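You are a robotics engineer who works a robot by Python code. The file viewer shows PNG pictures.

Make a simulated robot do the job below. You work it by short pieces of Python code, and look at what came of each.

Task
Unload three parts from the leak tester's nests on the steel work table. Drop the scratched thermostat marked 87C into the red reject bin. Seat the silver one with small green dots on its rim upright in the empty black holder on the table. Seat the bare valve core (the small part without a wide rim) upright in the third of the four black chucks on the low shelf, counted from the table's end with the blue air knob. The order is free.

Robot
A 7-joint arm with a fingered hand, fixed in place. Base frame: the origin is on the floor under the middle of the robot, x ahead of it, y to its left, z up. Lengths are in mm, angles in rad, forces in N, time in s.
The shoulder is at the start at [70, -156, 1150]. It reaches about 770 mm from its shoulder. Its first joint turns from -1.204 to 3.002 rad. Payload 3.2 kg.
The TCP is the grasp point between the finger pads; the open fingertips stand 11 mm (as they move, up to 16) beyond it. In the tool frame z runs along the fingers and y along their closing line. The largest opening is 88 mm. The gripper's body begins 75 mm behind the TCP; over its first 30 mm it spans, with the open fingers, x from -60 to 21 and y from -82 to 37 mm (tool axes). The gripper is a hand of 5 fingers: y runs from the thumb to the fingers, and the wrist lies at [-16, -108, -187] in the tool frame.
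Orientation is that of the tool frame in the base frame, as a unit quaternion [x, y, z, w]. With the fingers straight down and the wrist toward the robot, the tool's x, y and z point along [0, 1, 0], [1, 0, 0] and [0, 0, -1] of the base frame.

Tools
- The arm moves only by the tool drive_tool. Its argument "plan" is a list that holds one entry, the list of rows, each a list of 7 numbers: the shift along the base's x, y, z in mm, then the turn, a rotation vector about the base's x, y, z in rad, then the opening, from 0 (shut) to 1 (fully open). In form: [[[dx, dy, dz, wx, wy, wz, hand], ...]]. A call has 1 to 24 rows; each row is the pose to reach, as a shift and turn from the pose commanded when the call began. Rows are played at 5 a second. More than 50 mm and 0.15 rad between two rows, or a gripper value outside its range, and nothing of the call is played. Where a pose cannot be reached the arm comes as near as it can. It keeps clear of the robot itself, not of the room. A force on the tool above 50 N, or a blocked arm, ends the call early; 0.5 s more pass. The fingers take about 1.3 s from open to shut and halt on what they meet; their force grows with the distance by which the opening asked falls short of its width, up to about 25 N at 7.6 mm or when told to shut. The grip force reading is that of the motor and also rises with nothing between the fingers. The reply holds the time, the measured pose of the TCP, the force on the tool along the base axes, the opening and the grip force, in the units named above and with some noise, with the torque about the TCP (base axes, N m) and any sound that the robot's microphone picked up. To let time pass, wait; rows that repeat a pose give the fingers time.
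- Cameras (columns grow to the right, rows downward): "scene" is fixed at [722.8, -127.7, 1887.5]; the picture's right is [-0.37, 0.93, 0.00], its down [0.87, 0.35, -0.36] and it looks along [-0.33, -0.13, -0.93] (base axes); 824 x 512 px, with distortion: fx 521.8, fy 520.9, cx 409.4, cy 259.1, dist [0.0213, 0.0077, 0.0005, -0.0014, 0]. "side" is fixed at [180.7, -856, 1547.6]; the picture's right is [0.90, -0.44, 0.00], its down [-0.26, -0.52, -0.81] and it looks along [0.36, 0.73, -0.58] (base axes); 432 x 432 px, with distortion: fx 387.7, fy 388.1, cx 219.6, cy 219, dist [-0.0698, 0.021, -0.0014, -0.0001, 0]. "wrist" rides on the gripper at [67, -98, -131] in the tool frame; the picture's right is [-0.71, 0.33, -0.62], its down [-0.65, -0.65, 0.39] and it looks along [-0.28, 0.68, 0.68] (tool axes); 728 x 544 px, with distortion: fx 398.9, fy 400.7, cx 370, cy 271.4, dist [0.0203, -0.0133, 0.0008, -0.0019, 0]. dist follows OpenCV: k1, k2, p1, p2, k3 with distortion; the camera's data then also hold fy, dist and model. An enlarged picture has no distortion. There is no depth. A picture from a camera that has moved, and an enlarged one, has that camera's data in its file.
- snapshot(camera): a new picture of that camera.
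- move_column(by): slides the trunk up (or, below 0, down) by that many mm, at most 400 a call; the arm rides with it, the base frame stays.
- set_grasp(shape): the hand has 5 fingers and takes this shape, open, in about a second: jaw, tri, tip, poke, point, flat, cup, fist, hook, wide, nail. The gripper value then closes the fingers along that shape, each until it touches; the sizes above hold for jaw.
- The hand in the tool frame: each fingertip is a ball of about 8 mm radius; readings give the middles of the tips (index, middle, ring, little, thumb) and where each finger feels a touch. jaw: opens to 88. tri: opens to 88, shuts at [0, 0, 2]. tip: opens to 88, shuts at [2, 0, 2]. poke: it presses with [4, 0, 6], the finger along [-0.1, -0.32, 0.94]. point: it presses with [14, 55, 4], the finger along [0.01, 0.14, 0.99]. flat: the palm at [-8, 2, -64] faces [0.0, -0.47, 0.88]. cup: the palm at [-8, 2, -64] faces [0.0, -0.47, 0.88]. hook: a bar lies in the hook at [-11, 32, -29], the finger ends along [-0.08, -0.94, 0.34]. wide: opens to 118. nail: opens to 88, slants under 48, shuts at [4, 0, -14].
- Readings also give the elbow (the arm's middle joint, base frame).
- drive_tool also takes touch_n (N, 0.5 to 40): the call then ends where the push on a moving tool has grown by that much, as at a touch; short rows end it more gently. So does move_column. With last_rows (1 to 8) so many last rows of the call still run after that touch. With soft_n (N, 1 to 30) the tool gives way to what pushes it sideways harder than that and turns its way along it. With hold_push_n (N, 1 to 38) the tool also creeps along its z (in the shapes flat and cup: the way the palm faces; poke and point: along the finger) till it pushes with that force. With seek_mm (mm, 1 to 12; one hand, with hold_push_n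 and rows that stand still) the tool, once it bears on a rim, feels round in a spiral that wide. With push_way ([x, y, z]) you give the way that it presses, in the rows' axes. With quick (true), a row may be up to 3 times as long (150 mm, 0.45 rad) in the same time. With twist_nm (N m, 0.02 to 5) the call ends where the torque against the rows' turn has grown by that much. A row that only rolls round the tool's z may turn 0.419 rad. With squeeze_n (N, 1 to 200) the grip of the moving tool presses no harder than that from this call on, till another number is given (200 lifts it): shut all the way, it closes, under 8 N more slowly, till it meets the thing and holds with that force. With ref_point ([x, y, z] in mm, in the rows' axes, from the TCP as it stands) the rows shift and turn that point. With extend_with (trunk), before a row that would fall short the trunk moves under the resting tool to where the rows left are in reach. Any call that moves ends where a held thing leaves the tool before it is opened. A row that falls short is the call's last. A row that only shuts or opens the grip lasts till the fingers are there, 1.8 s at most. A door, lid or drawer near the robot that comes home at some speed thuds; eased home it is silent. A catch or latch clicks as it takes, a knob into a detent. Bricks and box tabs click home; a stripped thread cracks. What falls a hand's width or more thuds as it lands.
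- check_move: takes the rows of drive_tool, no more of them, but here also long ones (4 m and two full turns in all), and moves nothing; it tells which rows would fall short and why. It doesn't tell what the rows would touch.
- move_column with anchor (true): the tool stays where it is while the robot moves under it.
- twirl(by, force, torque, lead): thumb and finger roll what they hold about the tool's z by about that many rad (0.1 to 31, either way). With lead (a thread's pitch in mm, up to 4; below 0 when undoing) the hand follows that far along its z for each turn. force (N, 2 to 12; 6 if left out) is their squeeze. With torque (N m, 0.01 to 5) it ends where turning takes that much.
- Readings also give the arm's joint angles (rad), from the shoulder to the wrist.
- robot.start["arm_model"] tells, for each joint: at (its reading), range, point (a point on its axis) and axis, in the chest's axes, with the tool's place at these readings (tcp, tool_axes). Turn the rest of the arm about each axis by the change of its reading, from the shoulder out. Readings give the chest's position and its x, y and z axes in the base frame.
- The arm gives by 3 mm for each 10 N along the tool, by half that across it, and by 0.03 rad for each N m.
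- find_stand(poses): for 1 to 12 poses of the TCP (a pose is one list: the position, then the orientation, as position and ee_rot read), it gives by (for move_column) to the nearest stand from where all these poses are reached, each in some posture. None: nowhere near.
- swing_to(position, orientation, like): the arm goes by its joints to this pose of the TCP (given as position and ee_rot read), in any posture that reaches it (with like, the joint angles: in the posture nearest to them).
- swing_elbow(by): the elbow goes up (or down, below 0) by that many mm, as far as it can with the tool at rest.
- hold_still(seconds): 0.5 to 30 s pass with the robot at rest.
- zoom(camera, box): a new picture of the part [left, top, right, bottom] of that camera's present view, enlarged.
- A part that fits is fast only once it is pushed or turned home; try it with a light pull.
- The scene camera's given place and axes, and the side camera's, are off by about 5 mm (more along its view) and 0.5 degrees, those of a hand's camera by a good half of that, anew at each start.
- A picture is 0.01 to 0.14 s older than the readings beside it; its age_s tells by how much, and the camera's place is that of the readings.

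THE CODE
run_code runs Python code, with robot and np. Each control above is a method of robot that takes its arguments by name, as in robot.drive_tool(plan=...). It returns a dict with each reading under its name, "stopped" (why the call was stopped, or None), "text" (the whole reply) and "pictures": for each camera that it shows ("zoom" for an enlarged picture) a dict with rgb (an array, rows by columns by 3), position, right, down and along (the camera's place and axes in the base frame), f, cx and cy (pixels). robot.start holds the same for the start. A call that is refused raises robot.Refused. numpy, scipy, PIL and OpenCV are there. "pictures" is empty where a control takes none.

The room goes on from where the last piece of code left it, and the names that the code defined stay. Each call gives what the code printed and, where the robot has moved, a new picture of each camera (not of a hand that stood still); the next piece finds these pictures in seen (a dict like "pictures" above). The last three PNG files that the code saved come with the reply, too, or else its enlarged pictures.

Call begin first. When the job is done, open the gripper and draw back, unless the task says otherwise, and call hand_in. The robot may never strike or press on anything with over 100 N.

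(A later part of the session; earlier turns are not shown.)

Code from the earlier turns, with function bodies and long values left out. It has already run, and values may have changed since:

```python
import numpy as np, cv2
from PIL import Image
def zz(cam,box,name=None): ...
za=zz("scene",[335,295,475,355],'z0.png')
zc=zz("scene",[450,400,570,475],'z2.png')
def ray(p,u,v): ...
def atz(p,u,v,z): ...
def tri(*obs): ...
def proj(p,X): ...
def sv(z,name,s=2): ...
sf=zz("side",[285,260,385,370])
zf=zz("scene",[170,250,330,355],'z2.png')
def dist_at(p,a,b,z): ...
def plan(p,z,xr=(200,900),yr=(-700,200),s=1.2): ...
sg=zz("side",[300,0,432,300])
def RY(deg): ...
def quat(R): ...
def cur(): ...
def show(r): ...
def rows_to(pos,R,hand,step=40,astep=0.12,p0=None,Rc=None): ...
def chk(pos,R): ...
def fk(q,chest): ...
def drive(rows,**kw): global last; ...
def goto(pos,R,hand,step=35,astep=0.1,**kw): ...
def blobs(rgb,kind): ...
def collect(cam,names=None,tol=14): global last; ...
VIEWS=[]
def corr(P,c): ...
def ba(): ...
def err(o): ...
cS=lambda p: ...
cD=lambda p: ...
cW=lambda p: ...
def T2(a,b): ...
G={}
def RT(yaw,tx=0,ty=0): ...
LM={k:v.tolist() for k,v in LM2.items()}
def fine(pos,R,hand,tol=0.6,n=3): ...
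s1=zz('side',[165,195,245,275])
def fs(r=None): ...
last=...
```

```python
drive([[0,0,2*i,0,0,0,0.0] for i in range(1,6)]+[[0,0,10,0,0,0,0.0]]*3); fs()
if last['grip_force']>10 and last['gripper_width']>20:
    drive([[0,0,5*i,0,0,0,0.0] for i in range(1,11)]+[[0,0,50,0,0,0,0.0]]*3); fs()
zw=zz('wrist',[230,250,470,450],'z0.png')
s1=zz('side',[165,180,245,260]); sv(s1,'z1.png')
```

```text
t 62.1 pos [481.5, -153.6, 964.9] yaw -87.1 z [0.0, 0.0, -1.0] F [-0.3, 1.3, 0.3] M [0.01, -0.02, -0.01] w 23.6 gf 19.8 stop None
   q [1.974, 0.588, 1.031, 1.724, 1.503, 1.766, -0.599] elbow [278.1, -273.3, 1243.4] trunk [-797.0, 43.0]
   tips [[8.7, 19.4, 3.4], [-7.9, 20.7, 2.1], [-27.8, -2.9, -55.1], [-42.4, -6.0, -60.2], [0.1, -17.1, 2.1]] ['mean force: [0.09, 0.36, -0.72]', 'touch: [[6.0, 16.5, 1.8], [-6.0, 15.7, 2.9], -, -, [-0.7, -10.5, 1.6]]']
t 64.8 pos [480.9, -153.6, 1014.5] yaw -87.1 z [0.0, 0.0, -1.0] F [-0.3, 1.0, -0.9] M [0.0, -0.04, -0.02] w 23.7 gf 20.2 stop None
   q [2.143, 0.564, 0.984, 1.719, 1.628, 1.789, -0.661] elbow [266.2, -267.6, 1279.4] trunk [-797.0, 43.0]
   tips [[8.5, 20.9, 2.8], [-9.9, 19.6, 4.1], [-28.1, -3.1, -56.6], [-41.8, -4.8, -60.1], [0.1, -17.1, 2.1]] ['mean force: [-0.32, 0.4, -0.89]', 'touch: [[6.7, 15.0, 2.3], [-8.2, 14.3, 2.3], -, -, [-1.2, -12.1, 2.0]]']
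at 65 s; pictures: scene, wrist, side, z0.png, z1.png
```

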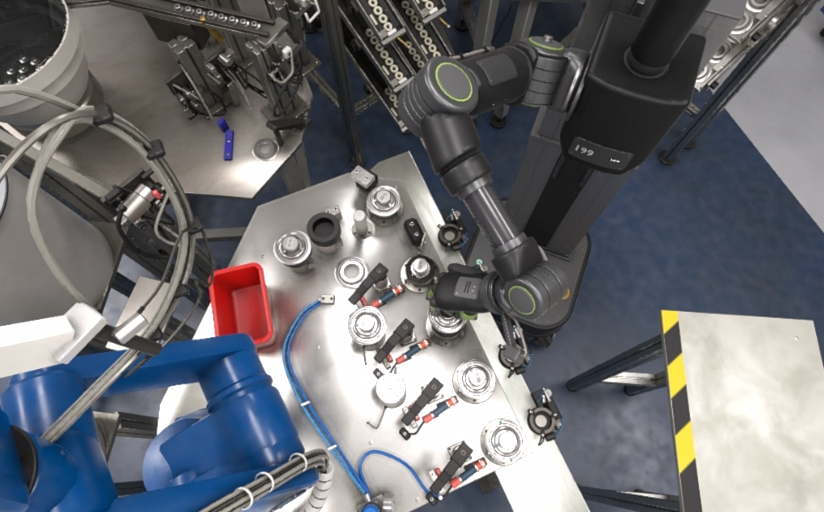

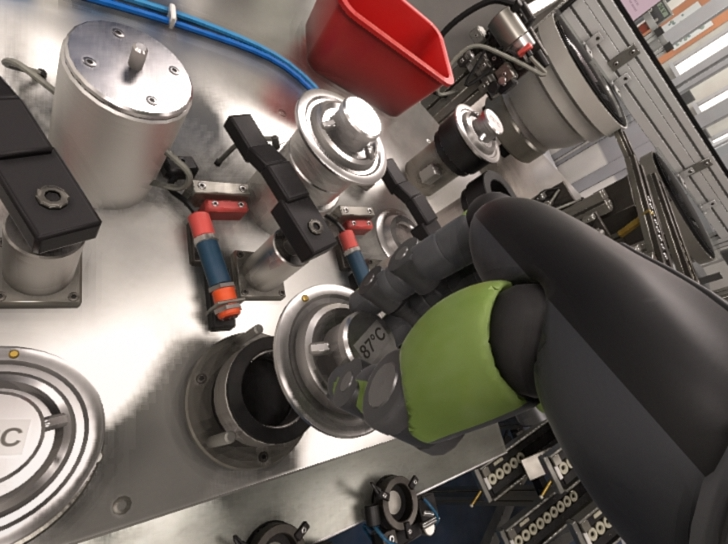

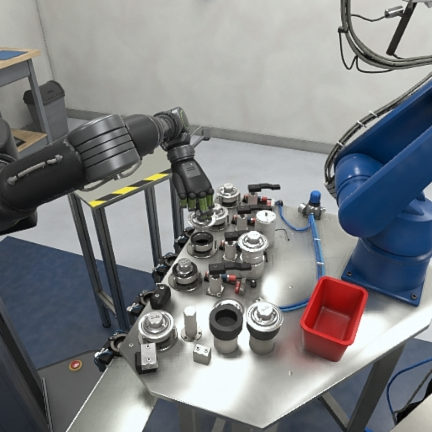

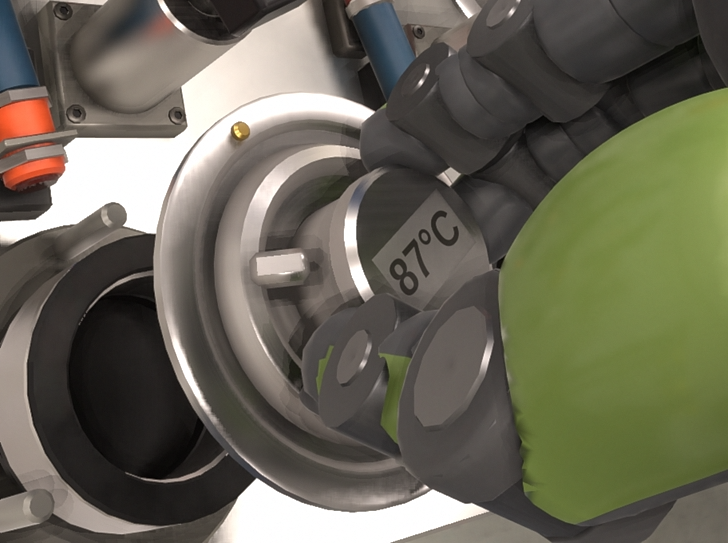

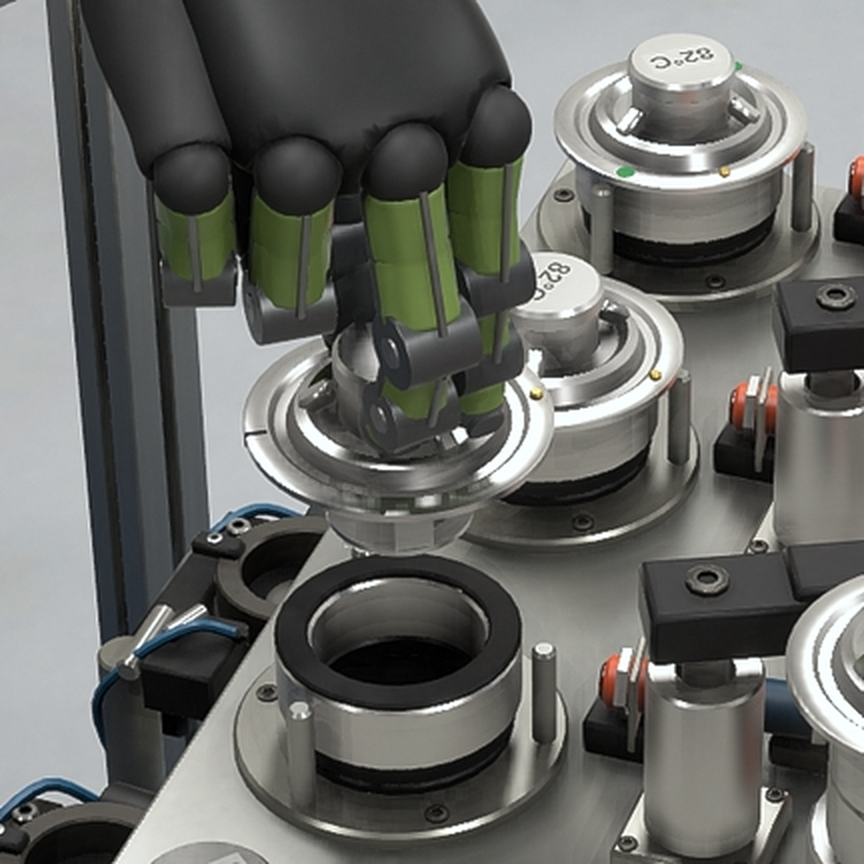

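```python
drive([[0,0,10*i,0,0,0,0.0] for i in range(1,9)]); fs()
for z in (972,977,982):
    print(z)
    print(' side',[atz(cD(sf),u/2,v/2,z)[:2] for u,v in [(215,513),(480,626),(645,260),(385,150),(325,160),(193,470),(548,605),(622,232)]])
    print(' scene',[atz(cS(zf),u,v,z)[:2] for u,v in [(410,82),(245,120),(455,105),(497,395),(258,410),(235,140),(470,430)]])
# outline overlay for the bin
def redmask(rgb):
    r=rgb.astype(int); return ((r[...,0]>90)&(r[...,0]>2.0*r[...,1])&(r[...,0]>2.0*r[...,2]))
ims=[plan(dict(cW(VIEWS[i])),977,xr=(480,730),yr=(-630,-400),s=2) for i in (4,5)]+[plan(cD(sf),977,xr=(480,730),yr=(-630,-400),s=2),plan(cS(zf),977,xr=(480,730),yr=(-630,-400),s=2)]
Image.fromarray(np.vstack([np.hstack(ims[:2]),np.hstack(ims[2:])])).save('z0.png')
print('blue', tri((cS(zf),395,408),(cD(sg),575/2,640/2)), tri((cS(zf),100,440),(cD(sg),740/2,440/2)))
```

```text
t 66.8 pos [480.8, -154.6, 1094.7] yaw -87.1 z [0.002, 0.0, -1.0] F [1.0, 0.2, -1.1] M [-0.01, 0.01, -0.03] w 24.1 gf 20.1 stop None
   q [2.433, 0.456, 0.836, 1.642, 1.859, 1.78, -0.815] elbow [235.1, -247.7, 1333.9] trunk [-797.0, 43.0]
   tips [[8.5, 20.9, 2.8], [-9.9, 19.6, 4.1], [-28.1, -3.1, -56.6], [-41.8, -4.8, -60.1], [-1.6, -17.0, 2.7]] ['touch: [[6.8, 15.0, 2.0], [-8.0, 15.0, 3.1], -, -, [-0.6, -12.1, 1.7]]']
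972
 side [array([ 528.1, -522.3]), array([ 563.2, -575.3]), array([ 678.4, -506.3]), array([ 643.8, -444.3]), array([ 626.8, -440.1]), array([ 531.2, -509.6]), array([ 581.2, -577.8]), array([ 680.1, -496. ])]
 scene [array([ 525.1, -533.9]), array([ 562.2, -585.9]), array([ 527.2, -513.4]), array([ 623. , -446.4]), array([ 660.3, -526.1]), array([ 570.7, -585.5]), array([ 638.4, -449.7])]
977
 side [array([ 525.1, -525.2]), array([ 559.9, -577.8]), array([ 674. , -509.3]), array([ 639.8, -447.9]), array([ 622.9, -443.7]), array([ 528.1, -512.6]), array([ 577.7, -580.3]), array([ 675.7, -499.2])]
 scene [array([ 526.2, -531.7]), array([ 563. , -583.4]), array([ 528.2, -511.3]), array([ 623.6, -444.7]), array([ 660.7, -523.9]), array([ 571.6, -583.1]), array([ 638.8, -448. ])]
982
 side [array([ 522.1, -528.1]), array([ 556.5, -580.2]), array([ 669.7, -512.4]), array([ 635.7, -451.5]), array([ 619. , -447.3]), array([ 525.1, -515.6]), array([ 574.2, -582.7]), array([ 671.3, -502.3])]
 scene [array([ 527.3, -529.5]), array([ 563.9, -581. ]), array([ 529.3, -509.2]), array([ 624.1, -443. ]), array([ 661. , -521.8]), array([ 572.4, -580.6]), array([ 639.3, -446.2])]
blue (array([ 656.5, -430.4, 1107.8]), [4.0, 4.0]) (array([ 712.4, -452.5, 1252.2]), [16.2, 16.2])
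at 67 s; pictures: scene, wrist, side, z0.png
```

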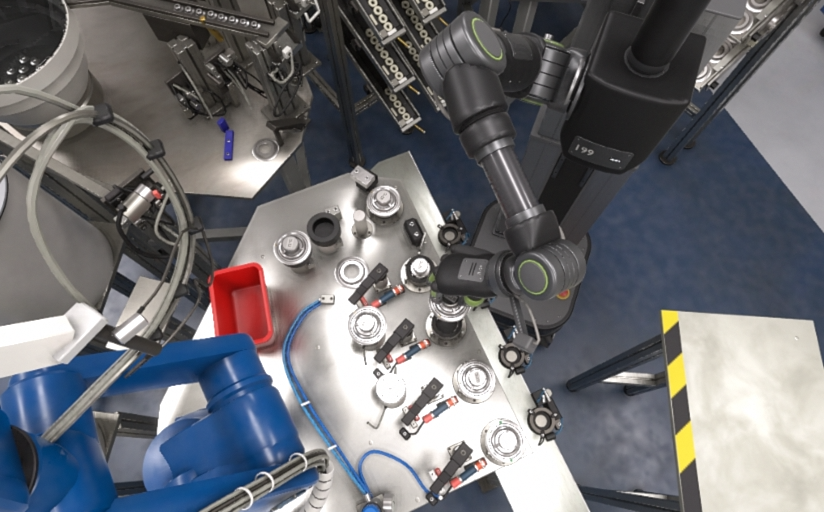

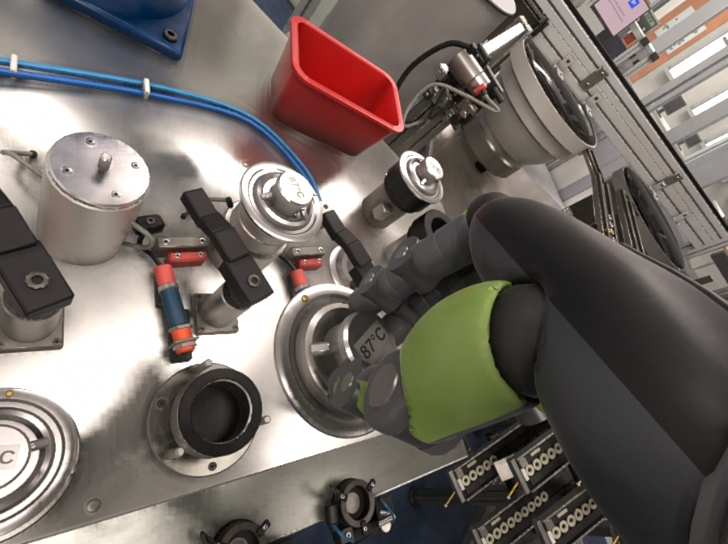

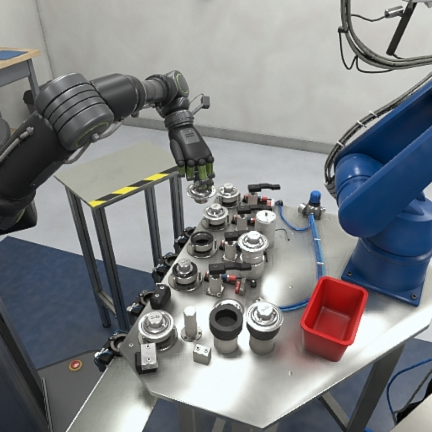

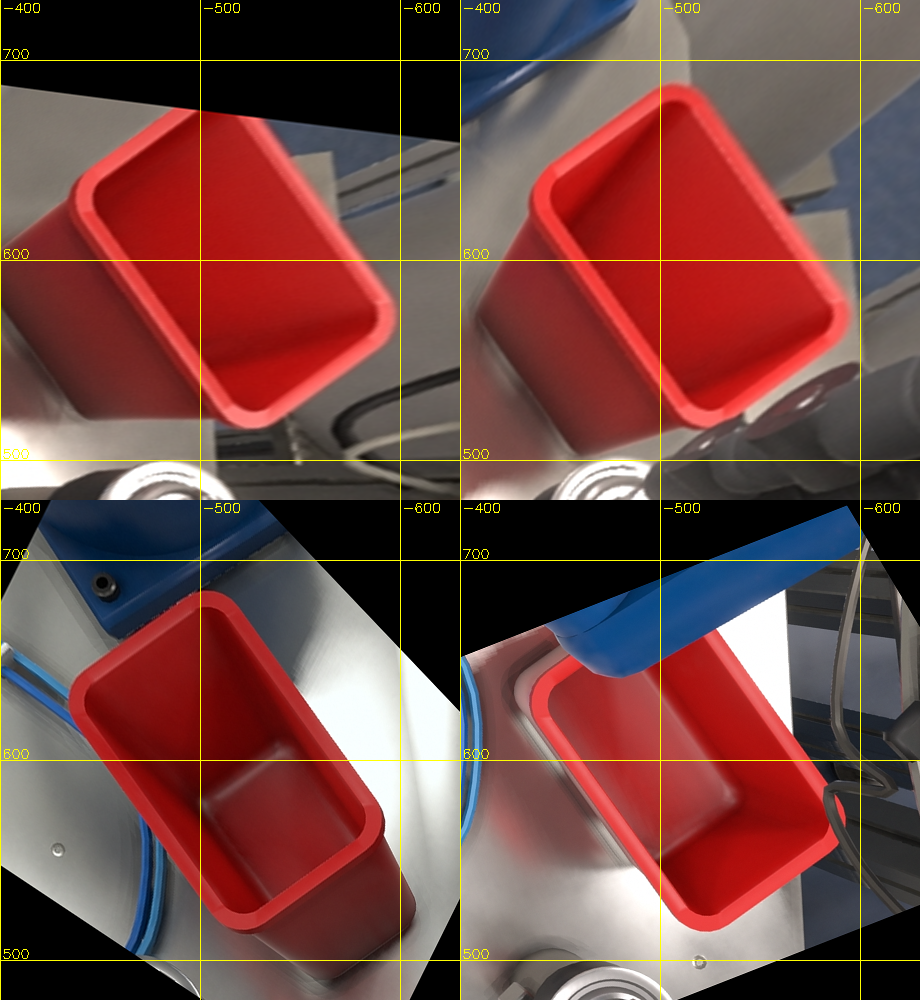

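```python
r=goto([490,-330,1090],RY(-55),0.0,step=18,astep=0.06); fs()
if r and last['grip_force']>10:
    r=goto([530,-470,1080],RY(-45),0.0,step=18,astep=0.06); fs()
if r and last['grip_force']>10:
    p,R=cur()
    tgt=np.array([581,-527,1055])-RY(-45)[:,1]*2.5
    r=goto(tgt,RY(-45),0.0,step=12,astep=0.06); fs()
s1=zz('side',[270,180,420,370]); sv(s1,'z1.png')
z1=zz('scene',[170,220,370,360],'z0.png')
```

```text
t 69.2 pos [487.9, -330.4, 1088.4] yaw -55.0 z [-0.008, 0.004, -1.0] F [-0.4, 0.2, -0.2] M [-0.05, 0.01, 0.0] w 23.7 gf 20.1 stop None
   q [2.691, 1.173, 0.627, 1.887, 1.314, 1.538, -1.651] elbow [136.8, -379.2, 1261.2] trunk [-797.0, 43.0]
   tips [[8.9, 20.3, 2.2], [-10.7, 18.5, 2.8], [-28.1, -3.1, -56.6], [-41.8, -4.8, -60.1], [-0.3, -17.1, 2.2]] ['touch: [[6.5, 15.8, 1.6], [-10.1, 15.5, 3.4], -, -, [-1.4, -11.7, 1.9]]']
t 71.4 pos [531.7, -468.9, 1082.3] yaw -45.0 z [0.003, -0.003, -1.0] F [0.3, 0.2, -0.4] M [-0.01, 0.02, 0.01] w 23.2 gf 20.4 stop None
   q [2.602, 1.234, 0.592, 1.415, 1.354, 1.204, -2.244] elbow [140.5, -383.7, 1242.6] trunk [-797.0, 43.0]
   tips [[10.3, 20.1, 2.9], [-8.8, 19.1, 3.0], [-28.1, -3.1, -56.6], [-41.8, -4.8, -60.1], [-1.1, -18.3, 1.9]] ['touch: [[7.6, 13.9, 1.9], [-6.4, 14.5, 2.8], -, -, [-0.5, -13.2, 1.7]]']
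t 74.0 pos [579.7, -525.1, 1054.2] yaw -45.1 z [0.0, 0.0, -1.0] F [-0.1, -1.2, 0.2] M [0.0, 0.03, 0.01] w 21.0 gf 19.8 stop None
   q [2.203, 0.995, 0.688, 0.89, 1.66, 0.984, -2.501] elbow [204.7, -354.9, 1241.3] trunk [-797.0, 43.0]
   tips [[8.2, 20.0, 3.1], [-8.8, 19.1, 3.0], [-28.1, -3.1, -56.6], [-41.8, -4.8, -60.1], [0.5, -17.8, 1.8]] ['touch: [[6.6, 15.1, 1.2], [-5.8, 14.4, 3.3], -, -, [-0.5, -11.9, 2.5]]']
at 74 s; pictures: scene, wrist, side, z1.png, z0.png
```

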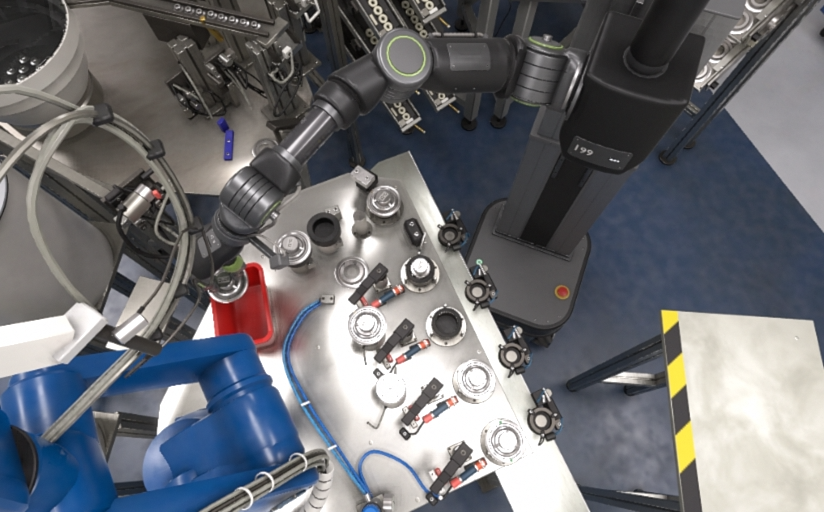

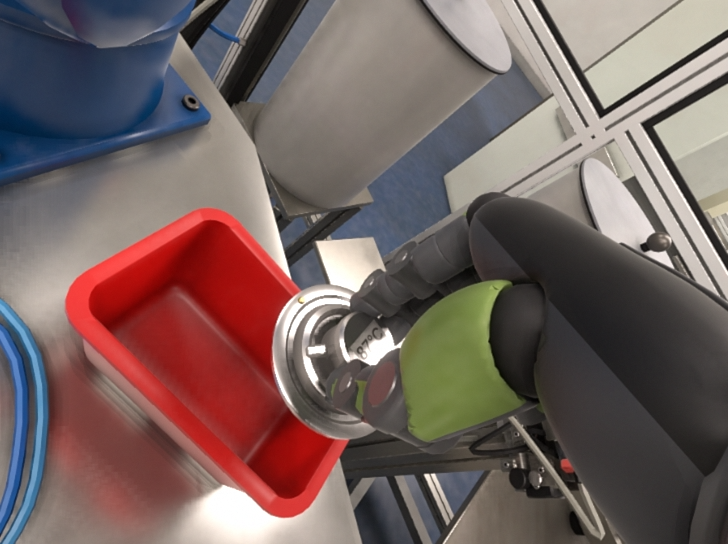

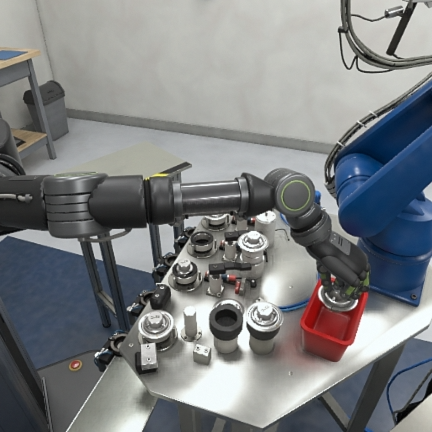

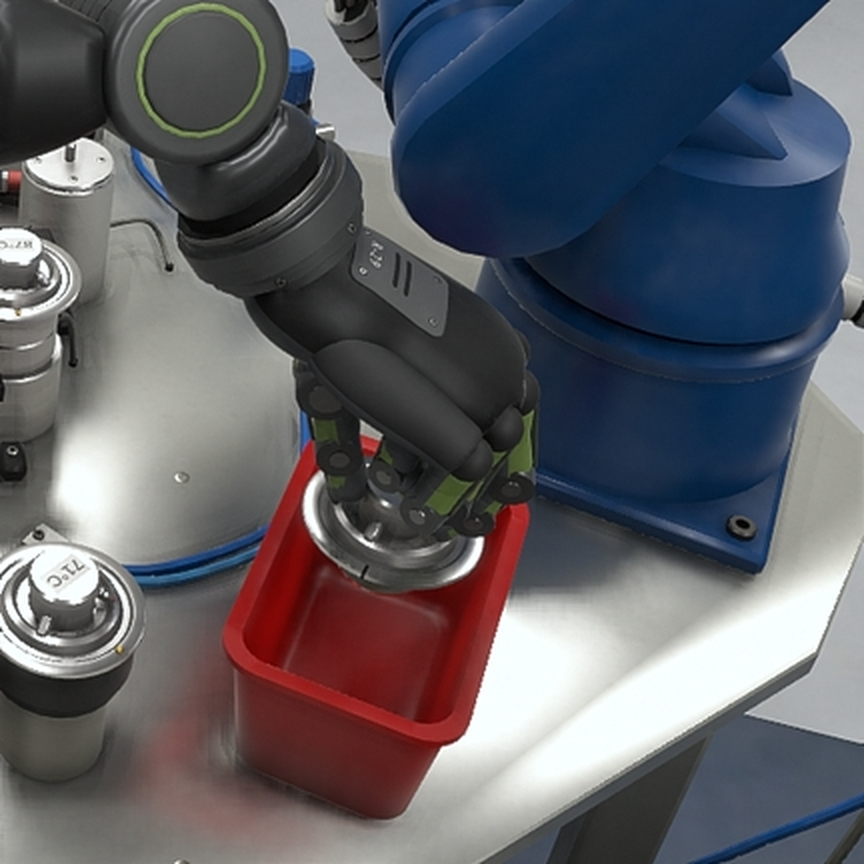

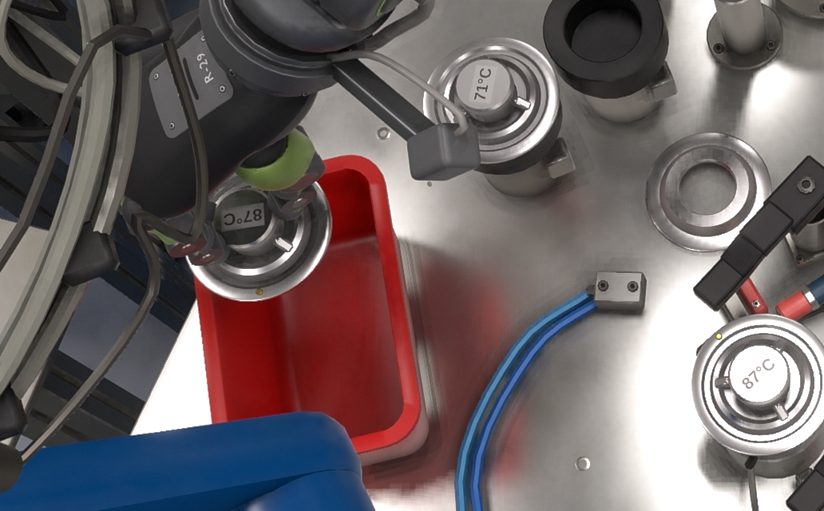

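```python
p,R=cur(); dz=977-p[2]
rows=[[0,0,dz*i/14,0,0,0,0.0] for i in range(1,15)]
print(robot.check_move(plan=[rows])['text'][:100])
drive(rows+[rows[-1]]*2,touch_n=3.0); fs()
s1=zz('side',[285,240,385,370]); sv(s1,'z1.png')
z1=zz('scene',[170,240,330,360],'z0.png')
```

```text
every row is in reach
fingertips at the last pose, as now bent (base frame): [[599.0, -534.0, 974.0]
t 77.6 pos [579.6, -523.8, 976.9] yaw -45.1 z [0.0, 0.0, -1.0] F [0.2, -0.4, -0.5] M [0.03, -0.03, -0.03] w 23.4 gf 20.3 stop None
   q [2.061, 1.021, 0.656, 0.939, 1.635, 0.819, -2.398] elbow [209.4, -358.6, 1221.0] trunk [-797.0, 43.0]
   tips [[8.4, 20.7, 3.3], [-8.8, 19.1, 3.0], [-28.1, -3.1, -56.6], [-41.8, -4.8, -60.1], [0.5, -17.8, 1.8]] ['mean force: [0.01, -0.07, -0.98]', 'touch: [[6.6, 15.4, 3.2], [-5.9, 14.4, 2.5], -, -, [0.0, -12.1, 2.4]]']
at 78 s; pictures: scene, wrist, side, z1.png, z0.png
```

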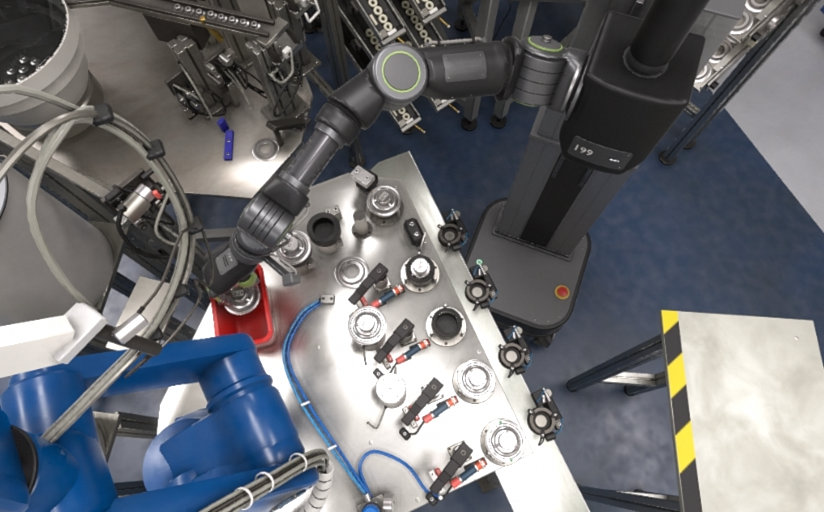

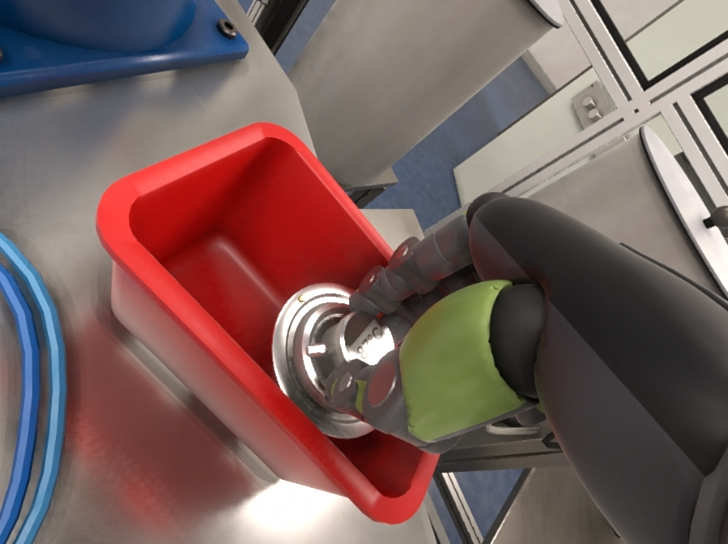

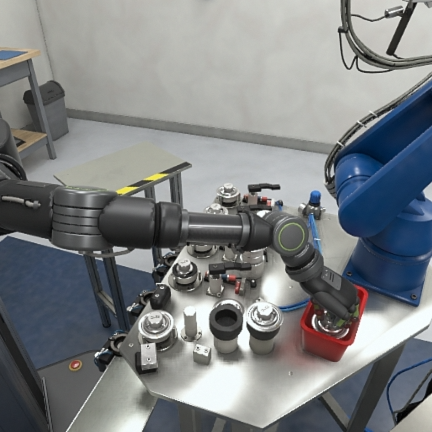

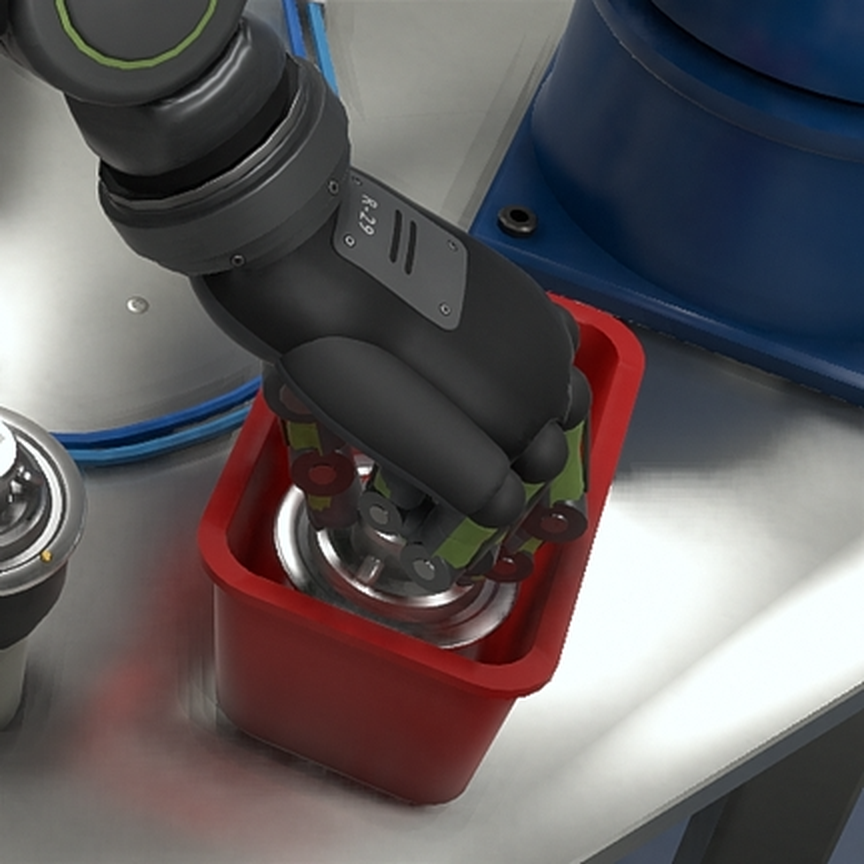

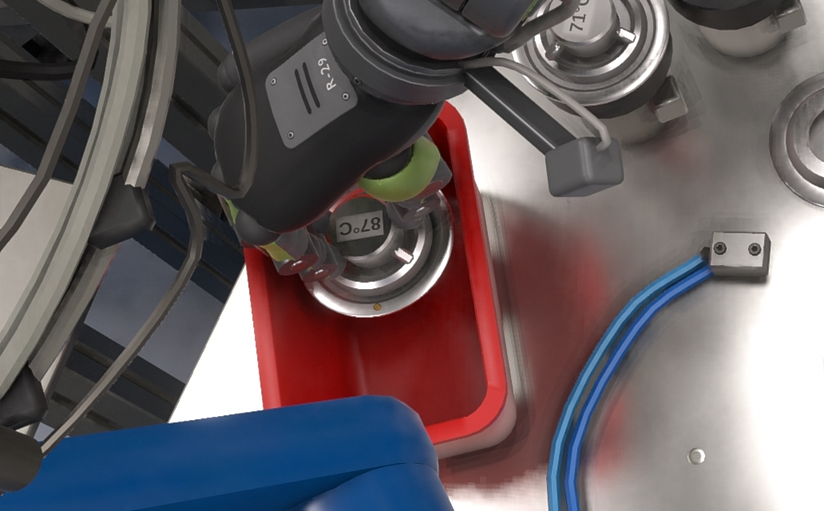

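```python
drive([[0,0,0,0,0,0,0.45]]*4); fs(); print(last['text'][-300:])
drive([[0,0,15*i,0,0,0,0.45] for i in range(1,7)]); fs()
goto([510,-440,1080],RY(-45),0.5,step=25)
s1=zz('side',[285,260,385,370]); sv(s1,'z1.png')
z1=zz('scene',[170,240,330,360],'z0.png')
```

```text
t 79.7 pos [579.3, -524.1, 976.9] yaw -45.1 z [0.0, 0.0, -1.0] F [-0.9, -0.1, 0.1] M [-0.01, 0.0, 0.01] w 40.9 gf 0.0 stop None
   q [2.059, 1.021, 0.658, 0.937, 1.637, 0.817, -2.402] elbow [208.0, -357.8, 1217.3] trunk [-797.0, 43.0]
   tips [[9.6, 27.1, 2.5], [-9.3, 26.9, 2.6], [-28.1, -3.8, -48.0], [-42.7, -7.2, -53.1], [0.3, -27.8, 2.7]] ['mean force: [-0.21, -0.05, -0.09]', 'touch: [-, [-11.0, 44.2, -3.9], -, -, [1.4, -40.4, -3.5]]']
 [2.059, 1.021, 0.658, 0.937, 1.637, 0.817, -2.402]
elbow: [208.0, -357.8, 1217.3]
joints allow a turn about the tool's z of: [0.698, -0.349]
trunk travel left (down, up): [-797.0, 43.0]
chest position: [1.3, -2.0, 1170.3]
chest axes: [[1.0, 0.0, -0.0007], [0.0, 1.0, 0.0018], [0.0007, -0.0018, 1.0]]
t 81.3 pos [577.9, -526.6, 1068.2] yaw -45.1 z [0.0, 0.0, -1.0] F [-0.2, 0.6, 0.1] M [0.02, -0.04, 0.02] w 40.3 gf 0.2 stop None
   q [2.213, 0.984, 0.705, 0.86, 1.667, 1.014, -2.529] elbow [205.9, -352.4, 1244.6] trunk [-797.0, 43.0]
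   tips [[9.6, 27.1, 2.5], [-9.1, 28.2, 3.7], [-28.1, -3.8, -48.0], [-42.7, -7.2, -53.1], [0.3, -27.8, 2.7]] []
t 82.7 pos [511.3, -439.5, 1079.6] yaw -45.0 z [0.003, -0.003, -1.0] F [0.0, -0.2, -0.5] M [0.02, 0.0, 0.0] w 42.6 gf 0.0 stop None
   q [2.712, 1.335, 0.564, 1.609, 1.253, 1.306, -2.149] elbow [123.7, -395.0, 1224.6] trunk [-797.0, 43.0]
at 83 s; pictures: scene, wrist, side, z1.png, z0.png
```

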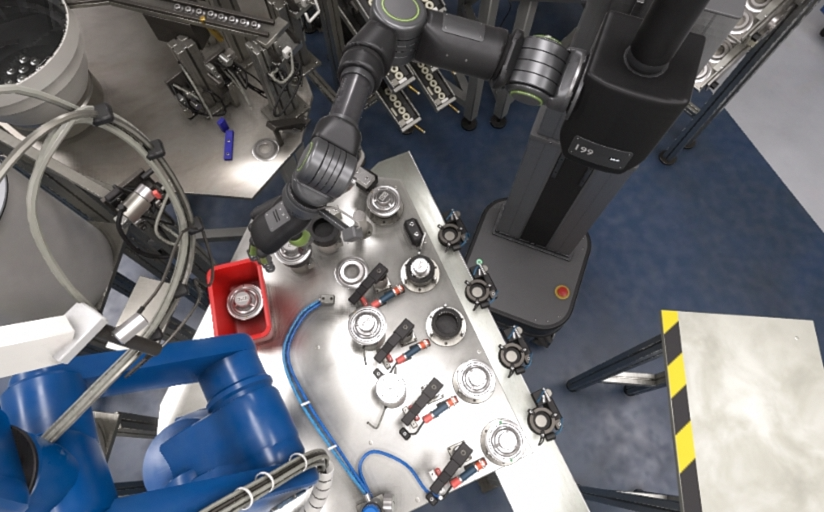

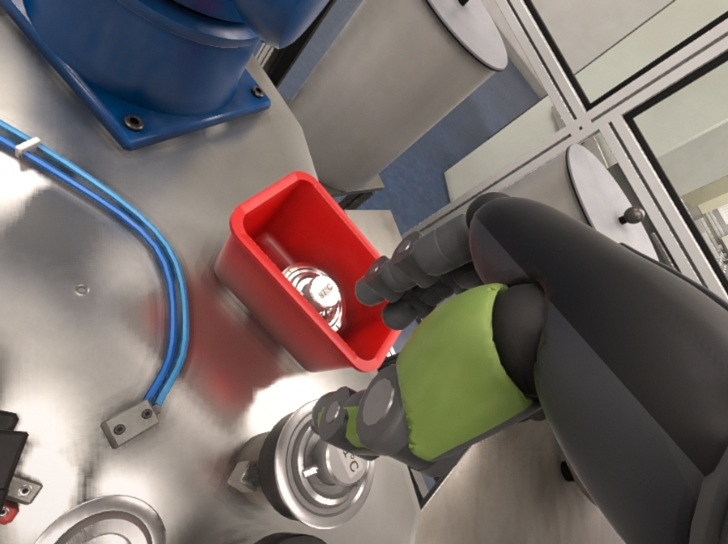

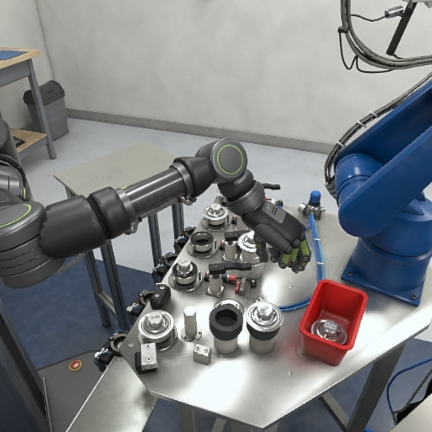

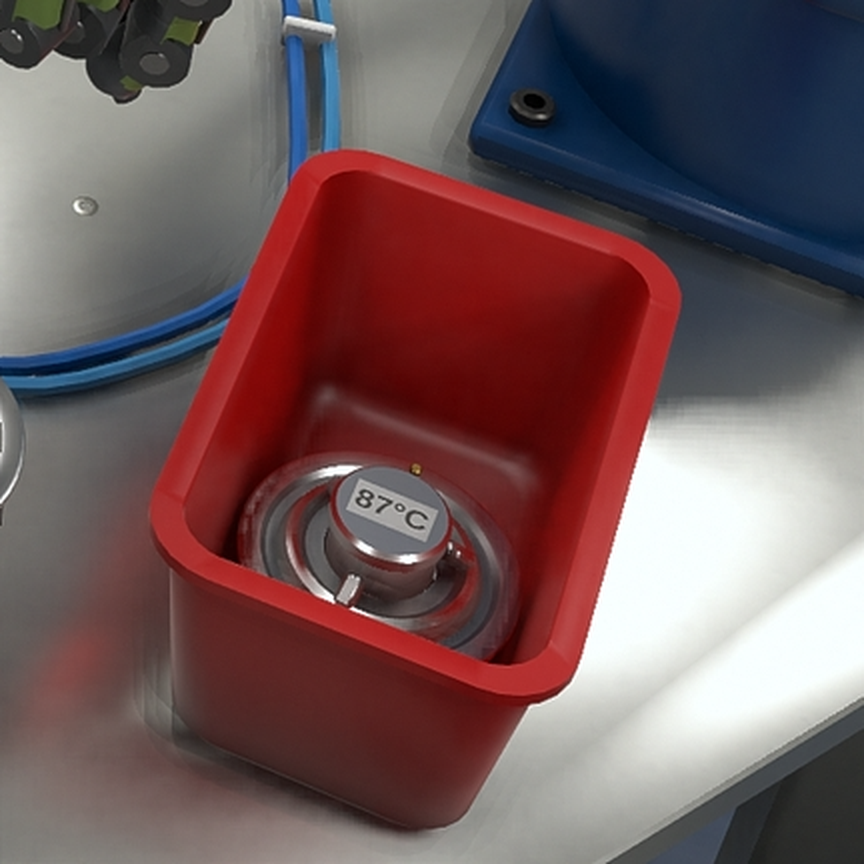

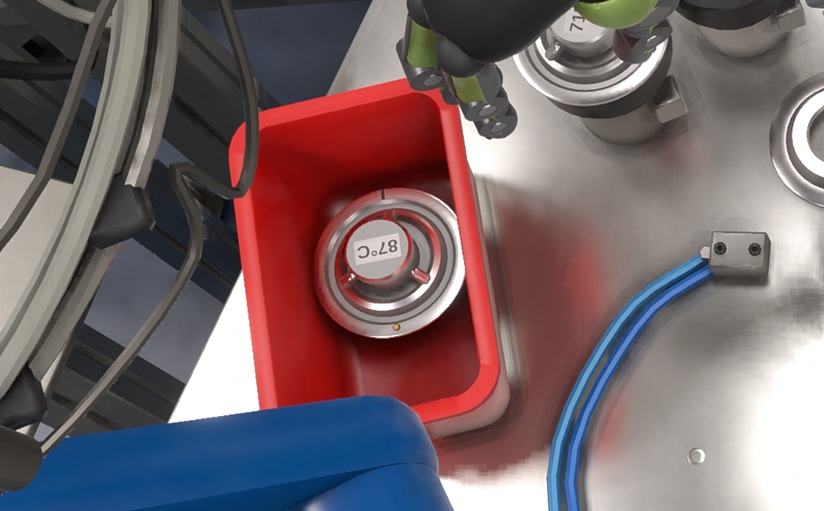

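```python
for n,c,z,pts in [('87',G['87'],za,[(601,215),(676,290),(708,190)]),('green',G['green'],zc,[(391,202),(320,310),(451,328)])]:
    for u,v in pts:
        d=atz(cS(z),u,v,942)-c; print(n,np.degrees(np.arctan2(d[1],d[0])).round(0),np.hypot(*d[:2]).round(1))
goto([500,-250,1085],RY(-46),0.52,step=30)
goto([625,10,1050],RY(-46),0.52,step=30)
c=G['green']
tg=c-RY(-46)[:,1]*2.5
goto([tg[0],tg[1],990],RY(-46),0.52,step=15)
last=robot.hold_still(seconds=0.5); show(last); fs()
zw=zz('wrist',[200,260,440,460],'z0.png')
print(proj(cW(zw),c))
```

```text
87 -85.0 19.1
87 36.0 19.3
87 152.0 21.0
green -164.0 19.1
green -47.0 18.8
green 75.0 18.7
t 85.2 pos [500.6, -250.3, 1085.1] yaw -45.7 z [0.001, 0.003, -1.0] F [-1.0, 0.9, 0.1] M [0.01, 0.01, 0.0] w 44.0 gf 0.0 stop None
   q [2.597, 1.014, 0.719, 1.951, 1.393, 1.452, -1.581] elbow [165.0, -358.7, 1287.5] trunk [-797.0, 43.0]
t 87.8 pos [623.9, 11.7, 1049.8] yaw -46.0 z [-0.005, 0.002, -1.0] F [0.8, 0.5, -0.1] M [0.01, -0.02, -0.02] w 44.0 gf 0.0 stop None
   q [1.983, -0.084, 0.991, 0.833, 1.641, 1.459, -1.515] elbow [299.6, -112.4, 1258.1] trunk [-797.0, 43.0]
t 90.0 pos [642.2, 14.2, 988.5] yaw -46.0 z [-0.004, 0.005, -1.0] F [-0.1, 0.7, -0.9] M [-0.02, 0.0, -0.01] w 44.0 gf 0.1 stop None
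   q [1.826, -0.152, 0.944, 0.688, 1.599, 1.372, -1.517] elbow [311.1, -92.9, 1217.9] trunk [-797.0, 43.0]
t 90.5 pos [640.6, 13.9, 987.4] yaw -46.0 z [-0.005, 0.002, -1.0] F [0.1, 0.3, 0.3] M [0.02, 0.03, 0.01] w 44.0 gf 0.0 stop None
   q [1.824, -0.154, 0.944, 0.688, 1.599, 1.372, -1.515] elbow [310.4, -94.7, 1214.3] trunk [-797.0, 43.0]
   tips [[9.6, 29.7, 3.4], [-9.1, 30.1, 3.2], [-28.1, -3.8, -48.0], [-42.7, -7.2, -53.1], [-0.3, -31.5, 3.0]] ['mean force: [-0.01, 0.39, 0.18]']
[[376.7 280.3]]
at 90 s; pictures: scene, wrist, side, z0.png
```

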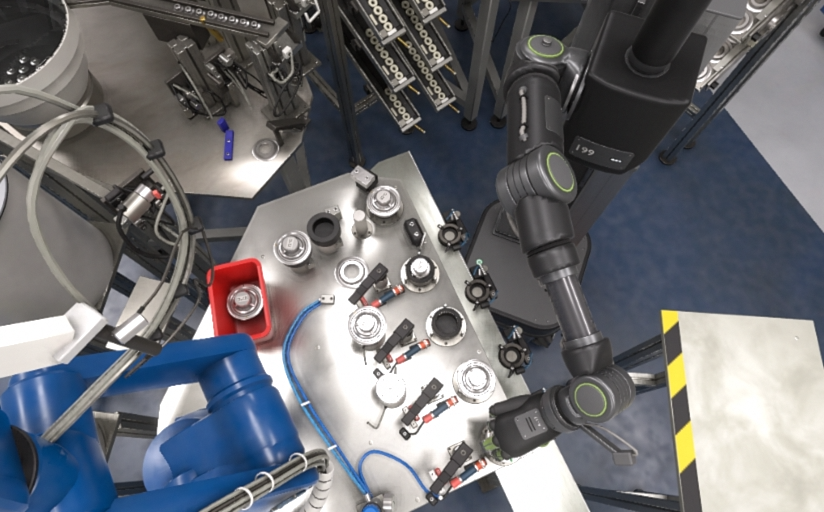

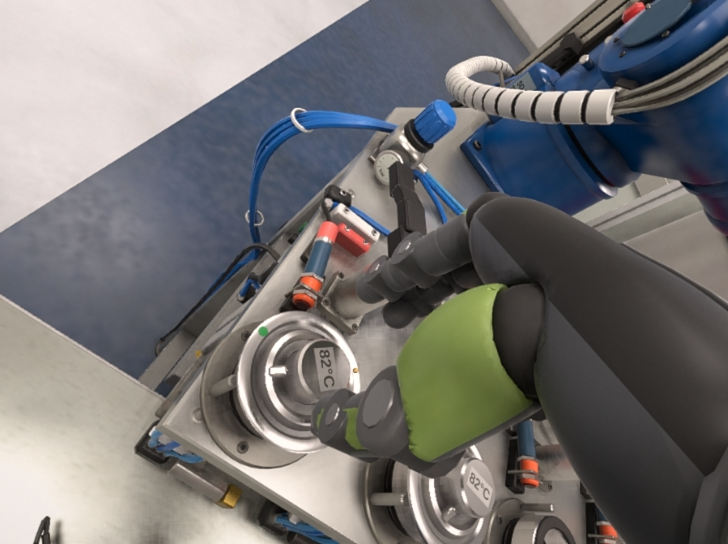

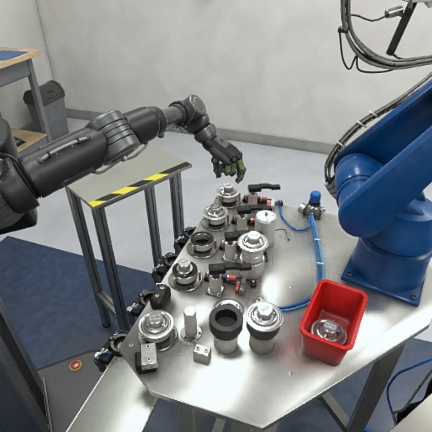

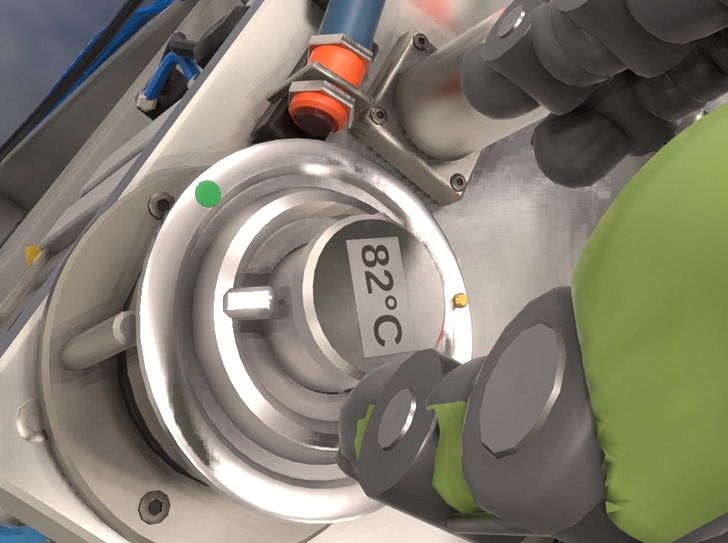

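```python
W=cW(zw)
print('knob',atz(W,379,298,953.7)-c)
for n,(u,v) in [('g2',(208,193)),('pg',(460,300))]:
    print(n,atz(W,u,v,LM[n][2])-LM[n])
def circ(c,r,n=90):
    a=np.linspace(0,2*np.pi,n); return np.array(c)+np.stack([r*np.cos(a),r*np.sin(a),0*a],1)
def over(P,rgb,circs,name=None,s=1):
    im=cv2.resize(rgb,None,fx=s,fy=s,interpolation=cv2.INTER_CUBIC) if s!=1 else rgb.copy()
    for cc,r,col in circs:
        pts=(proj(P,circ(cc,r))+0.5)*s-0.5
        cv2.polylines(im,[np.round(pts*16).astype(np.int32)],True,col,1,cv2.LINE_AA,4)
    if name: Image.fromarray(im).save(name)
    return im
over(W,zw['rgb'],[(c,13.5,(255,0,0)),(c-[0,0,19.5],34,(0,0,255))],'z0.png')
print(W['position'],cur())
collect('wrist')
```

```text
knob [-3.   0.4 -0. ]
g2 [-2.3  0.7  0. ]
pg [-2.3  0.5  0. ]
[ 623.7  126.4 1113.5] (array([640.6,  13.9, 987.4]), array([[ 0.7,  0.7, -0. ],
       [ 0.7, -0.7,  0. ],
       [-0. , -0. , -1. ]]))
wrist [('g2', np.float64(-1.1), np.float64(4.7), np.float64(19.1)), ('pg', np.float64(1.0), np.float64(5.8), np.float64(8.7))]
at 90 s; pictures: z0.png
```

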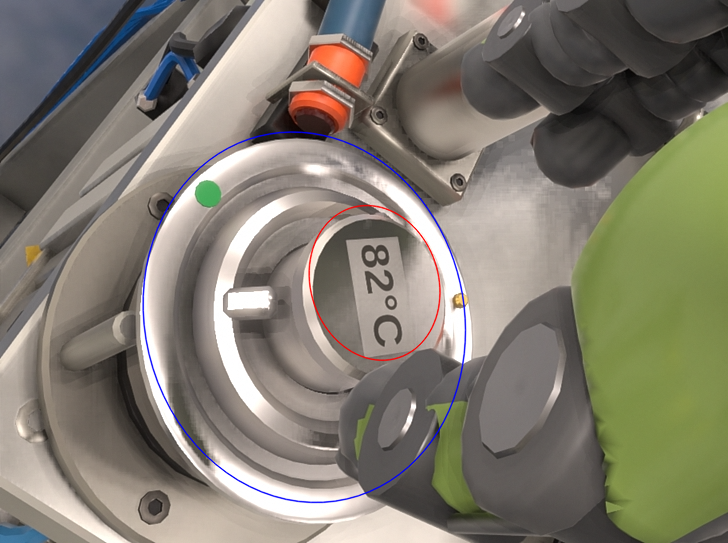

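```python
drive([[-2.6,1.0,-8,0,0,0,0.52],[-2.6,1.0,-16,0,0,0,0.52],[-2.6,1.0,-20,0,0,0,0.52],[-2.6,1.0,-20,0,0,0,0.52]])
p,R=cur(); dz=955.3-p[2]
drive([[0,0,dz*i/5,0,0,0,0.52] for i in range(1,6)]+[[0,0,dz,0,0,0,0.52]]*3,touch_n=3.0); fs()
last=robot.hold_still(seconds=0.5); show(last)
zw=zz('wrist',[230,250,470,450])
p,R=cur(); k=p+R@np.array([0,2.5,1.5])
over(cW(zw),zw['rgb'],[(k,13.5,(255,0,0)),(k-[0,0,19.5],34,(0,0,255))],'z0.png');
```

```text
t 91.3 pos [639.6, 14.5, 969.0] yaw -46.0 z [-0.004, 0.005, -1.0] F [0.7, 1.1, -0.4] M [-0.05, 0.01, 0.0] w 44.0 gf 0.0 stop None
   q [1.799, -0.147, 0.93, 0.721, 1.583, 1.346, -1.475] elbow [309.4, -99.5, 1212.4] trunk [-797.0, 43.0]
t 93.1 pos [637.3, 14.9, 955.7] yaw -45.8 z [-0.003, 0.003, -1.0] F [-0.3, -0.9, -0.9] M [0.01, -0.02, 0.01] w 44.0 gf 0.1 stop None
   q [1.775, -0.15, 0.92, 0.717, 1.573, 1.328, -1.459] elbow [310.2, -95.1, 1202.9] trunk [-797.0, 43.0]
   tips [[9.6, 29.7, 3.4], [-9.1, 30.1, 3.2], [-28.1, -3.8, -48.0], [-42.7, -7.2, -53.1], [-0.3, -31.5, 3.0]] ['mean force: [0.06, 0.23, -0.13]']
t 93.6 pos [637.4, 14.8, 955.8] yaw -46.1 z [-0.003, 0.003, -1.0] F [-0.1, 0.1, 0.1] M [0.01, 0.02, 0.0] w 44.0 gf 0.1 stop None
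   q [1.775, -0.15, 0.92, 0.717, 1.573, 1.328, -1.459] elbow [310.2, -95.1, 1202.9] trunk [-797.0, 43.0]
at 94 s; pictures: scene, wrist, side, z0.png
```

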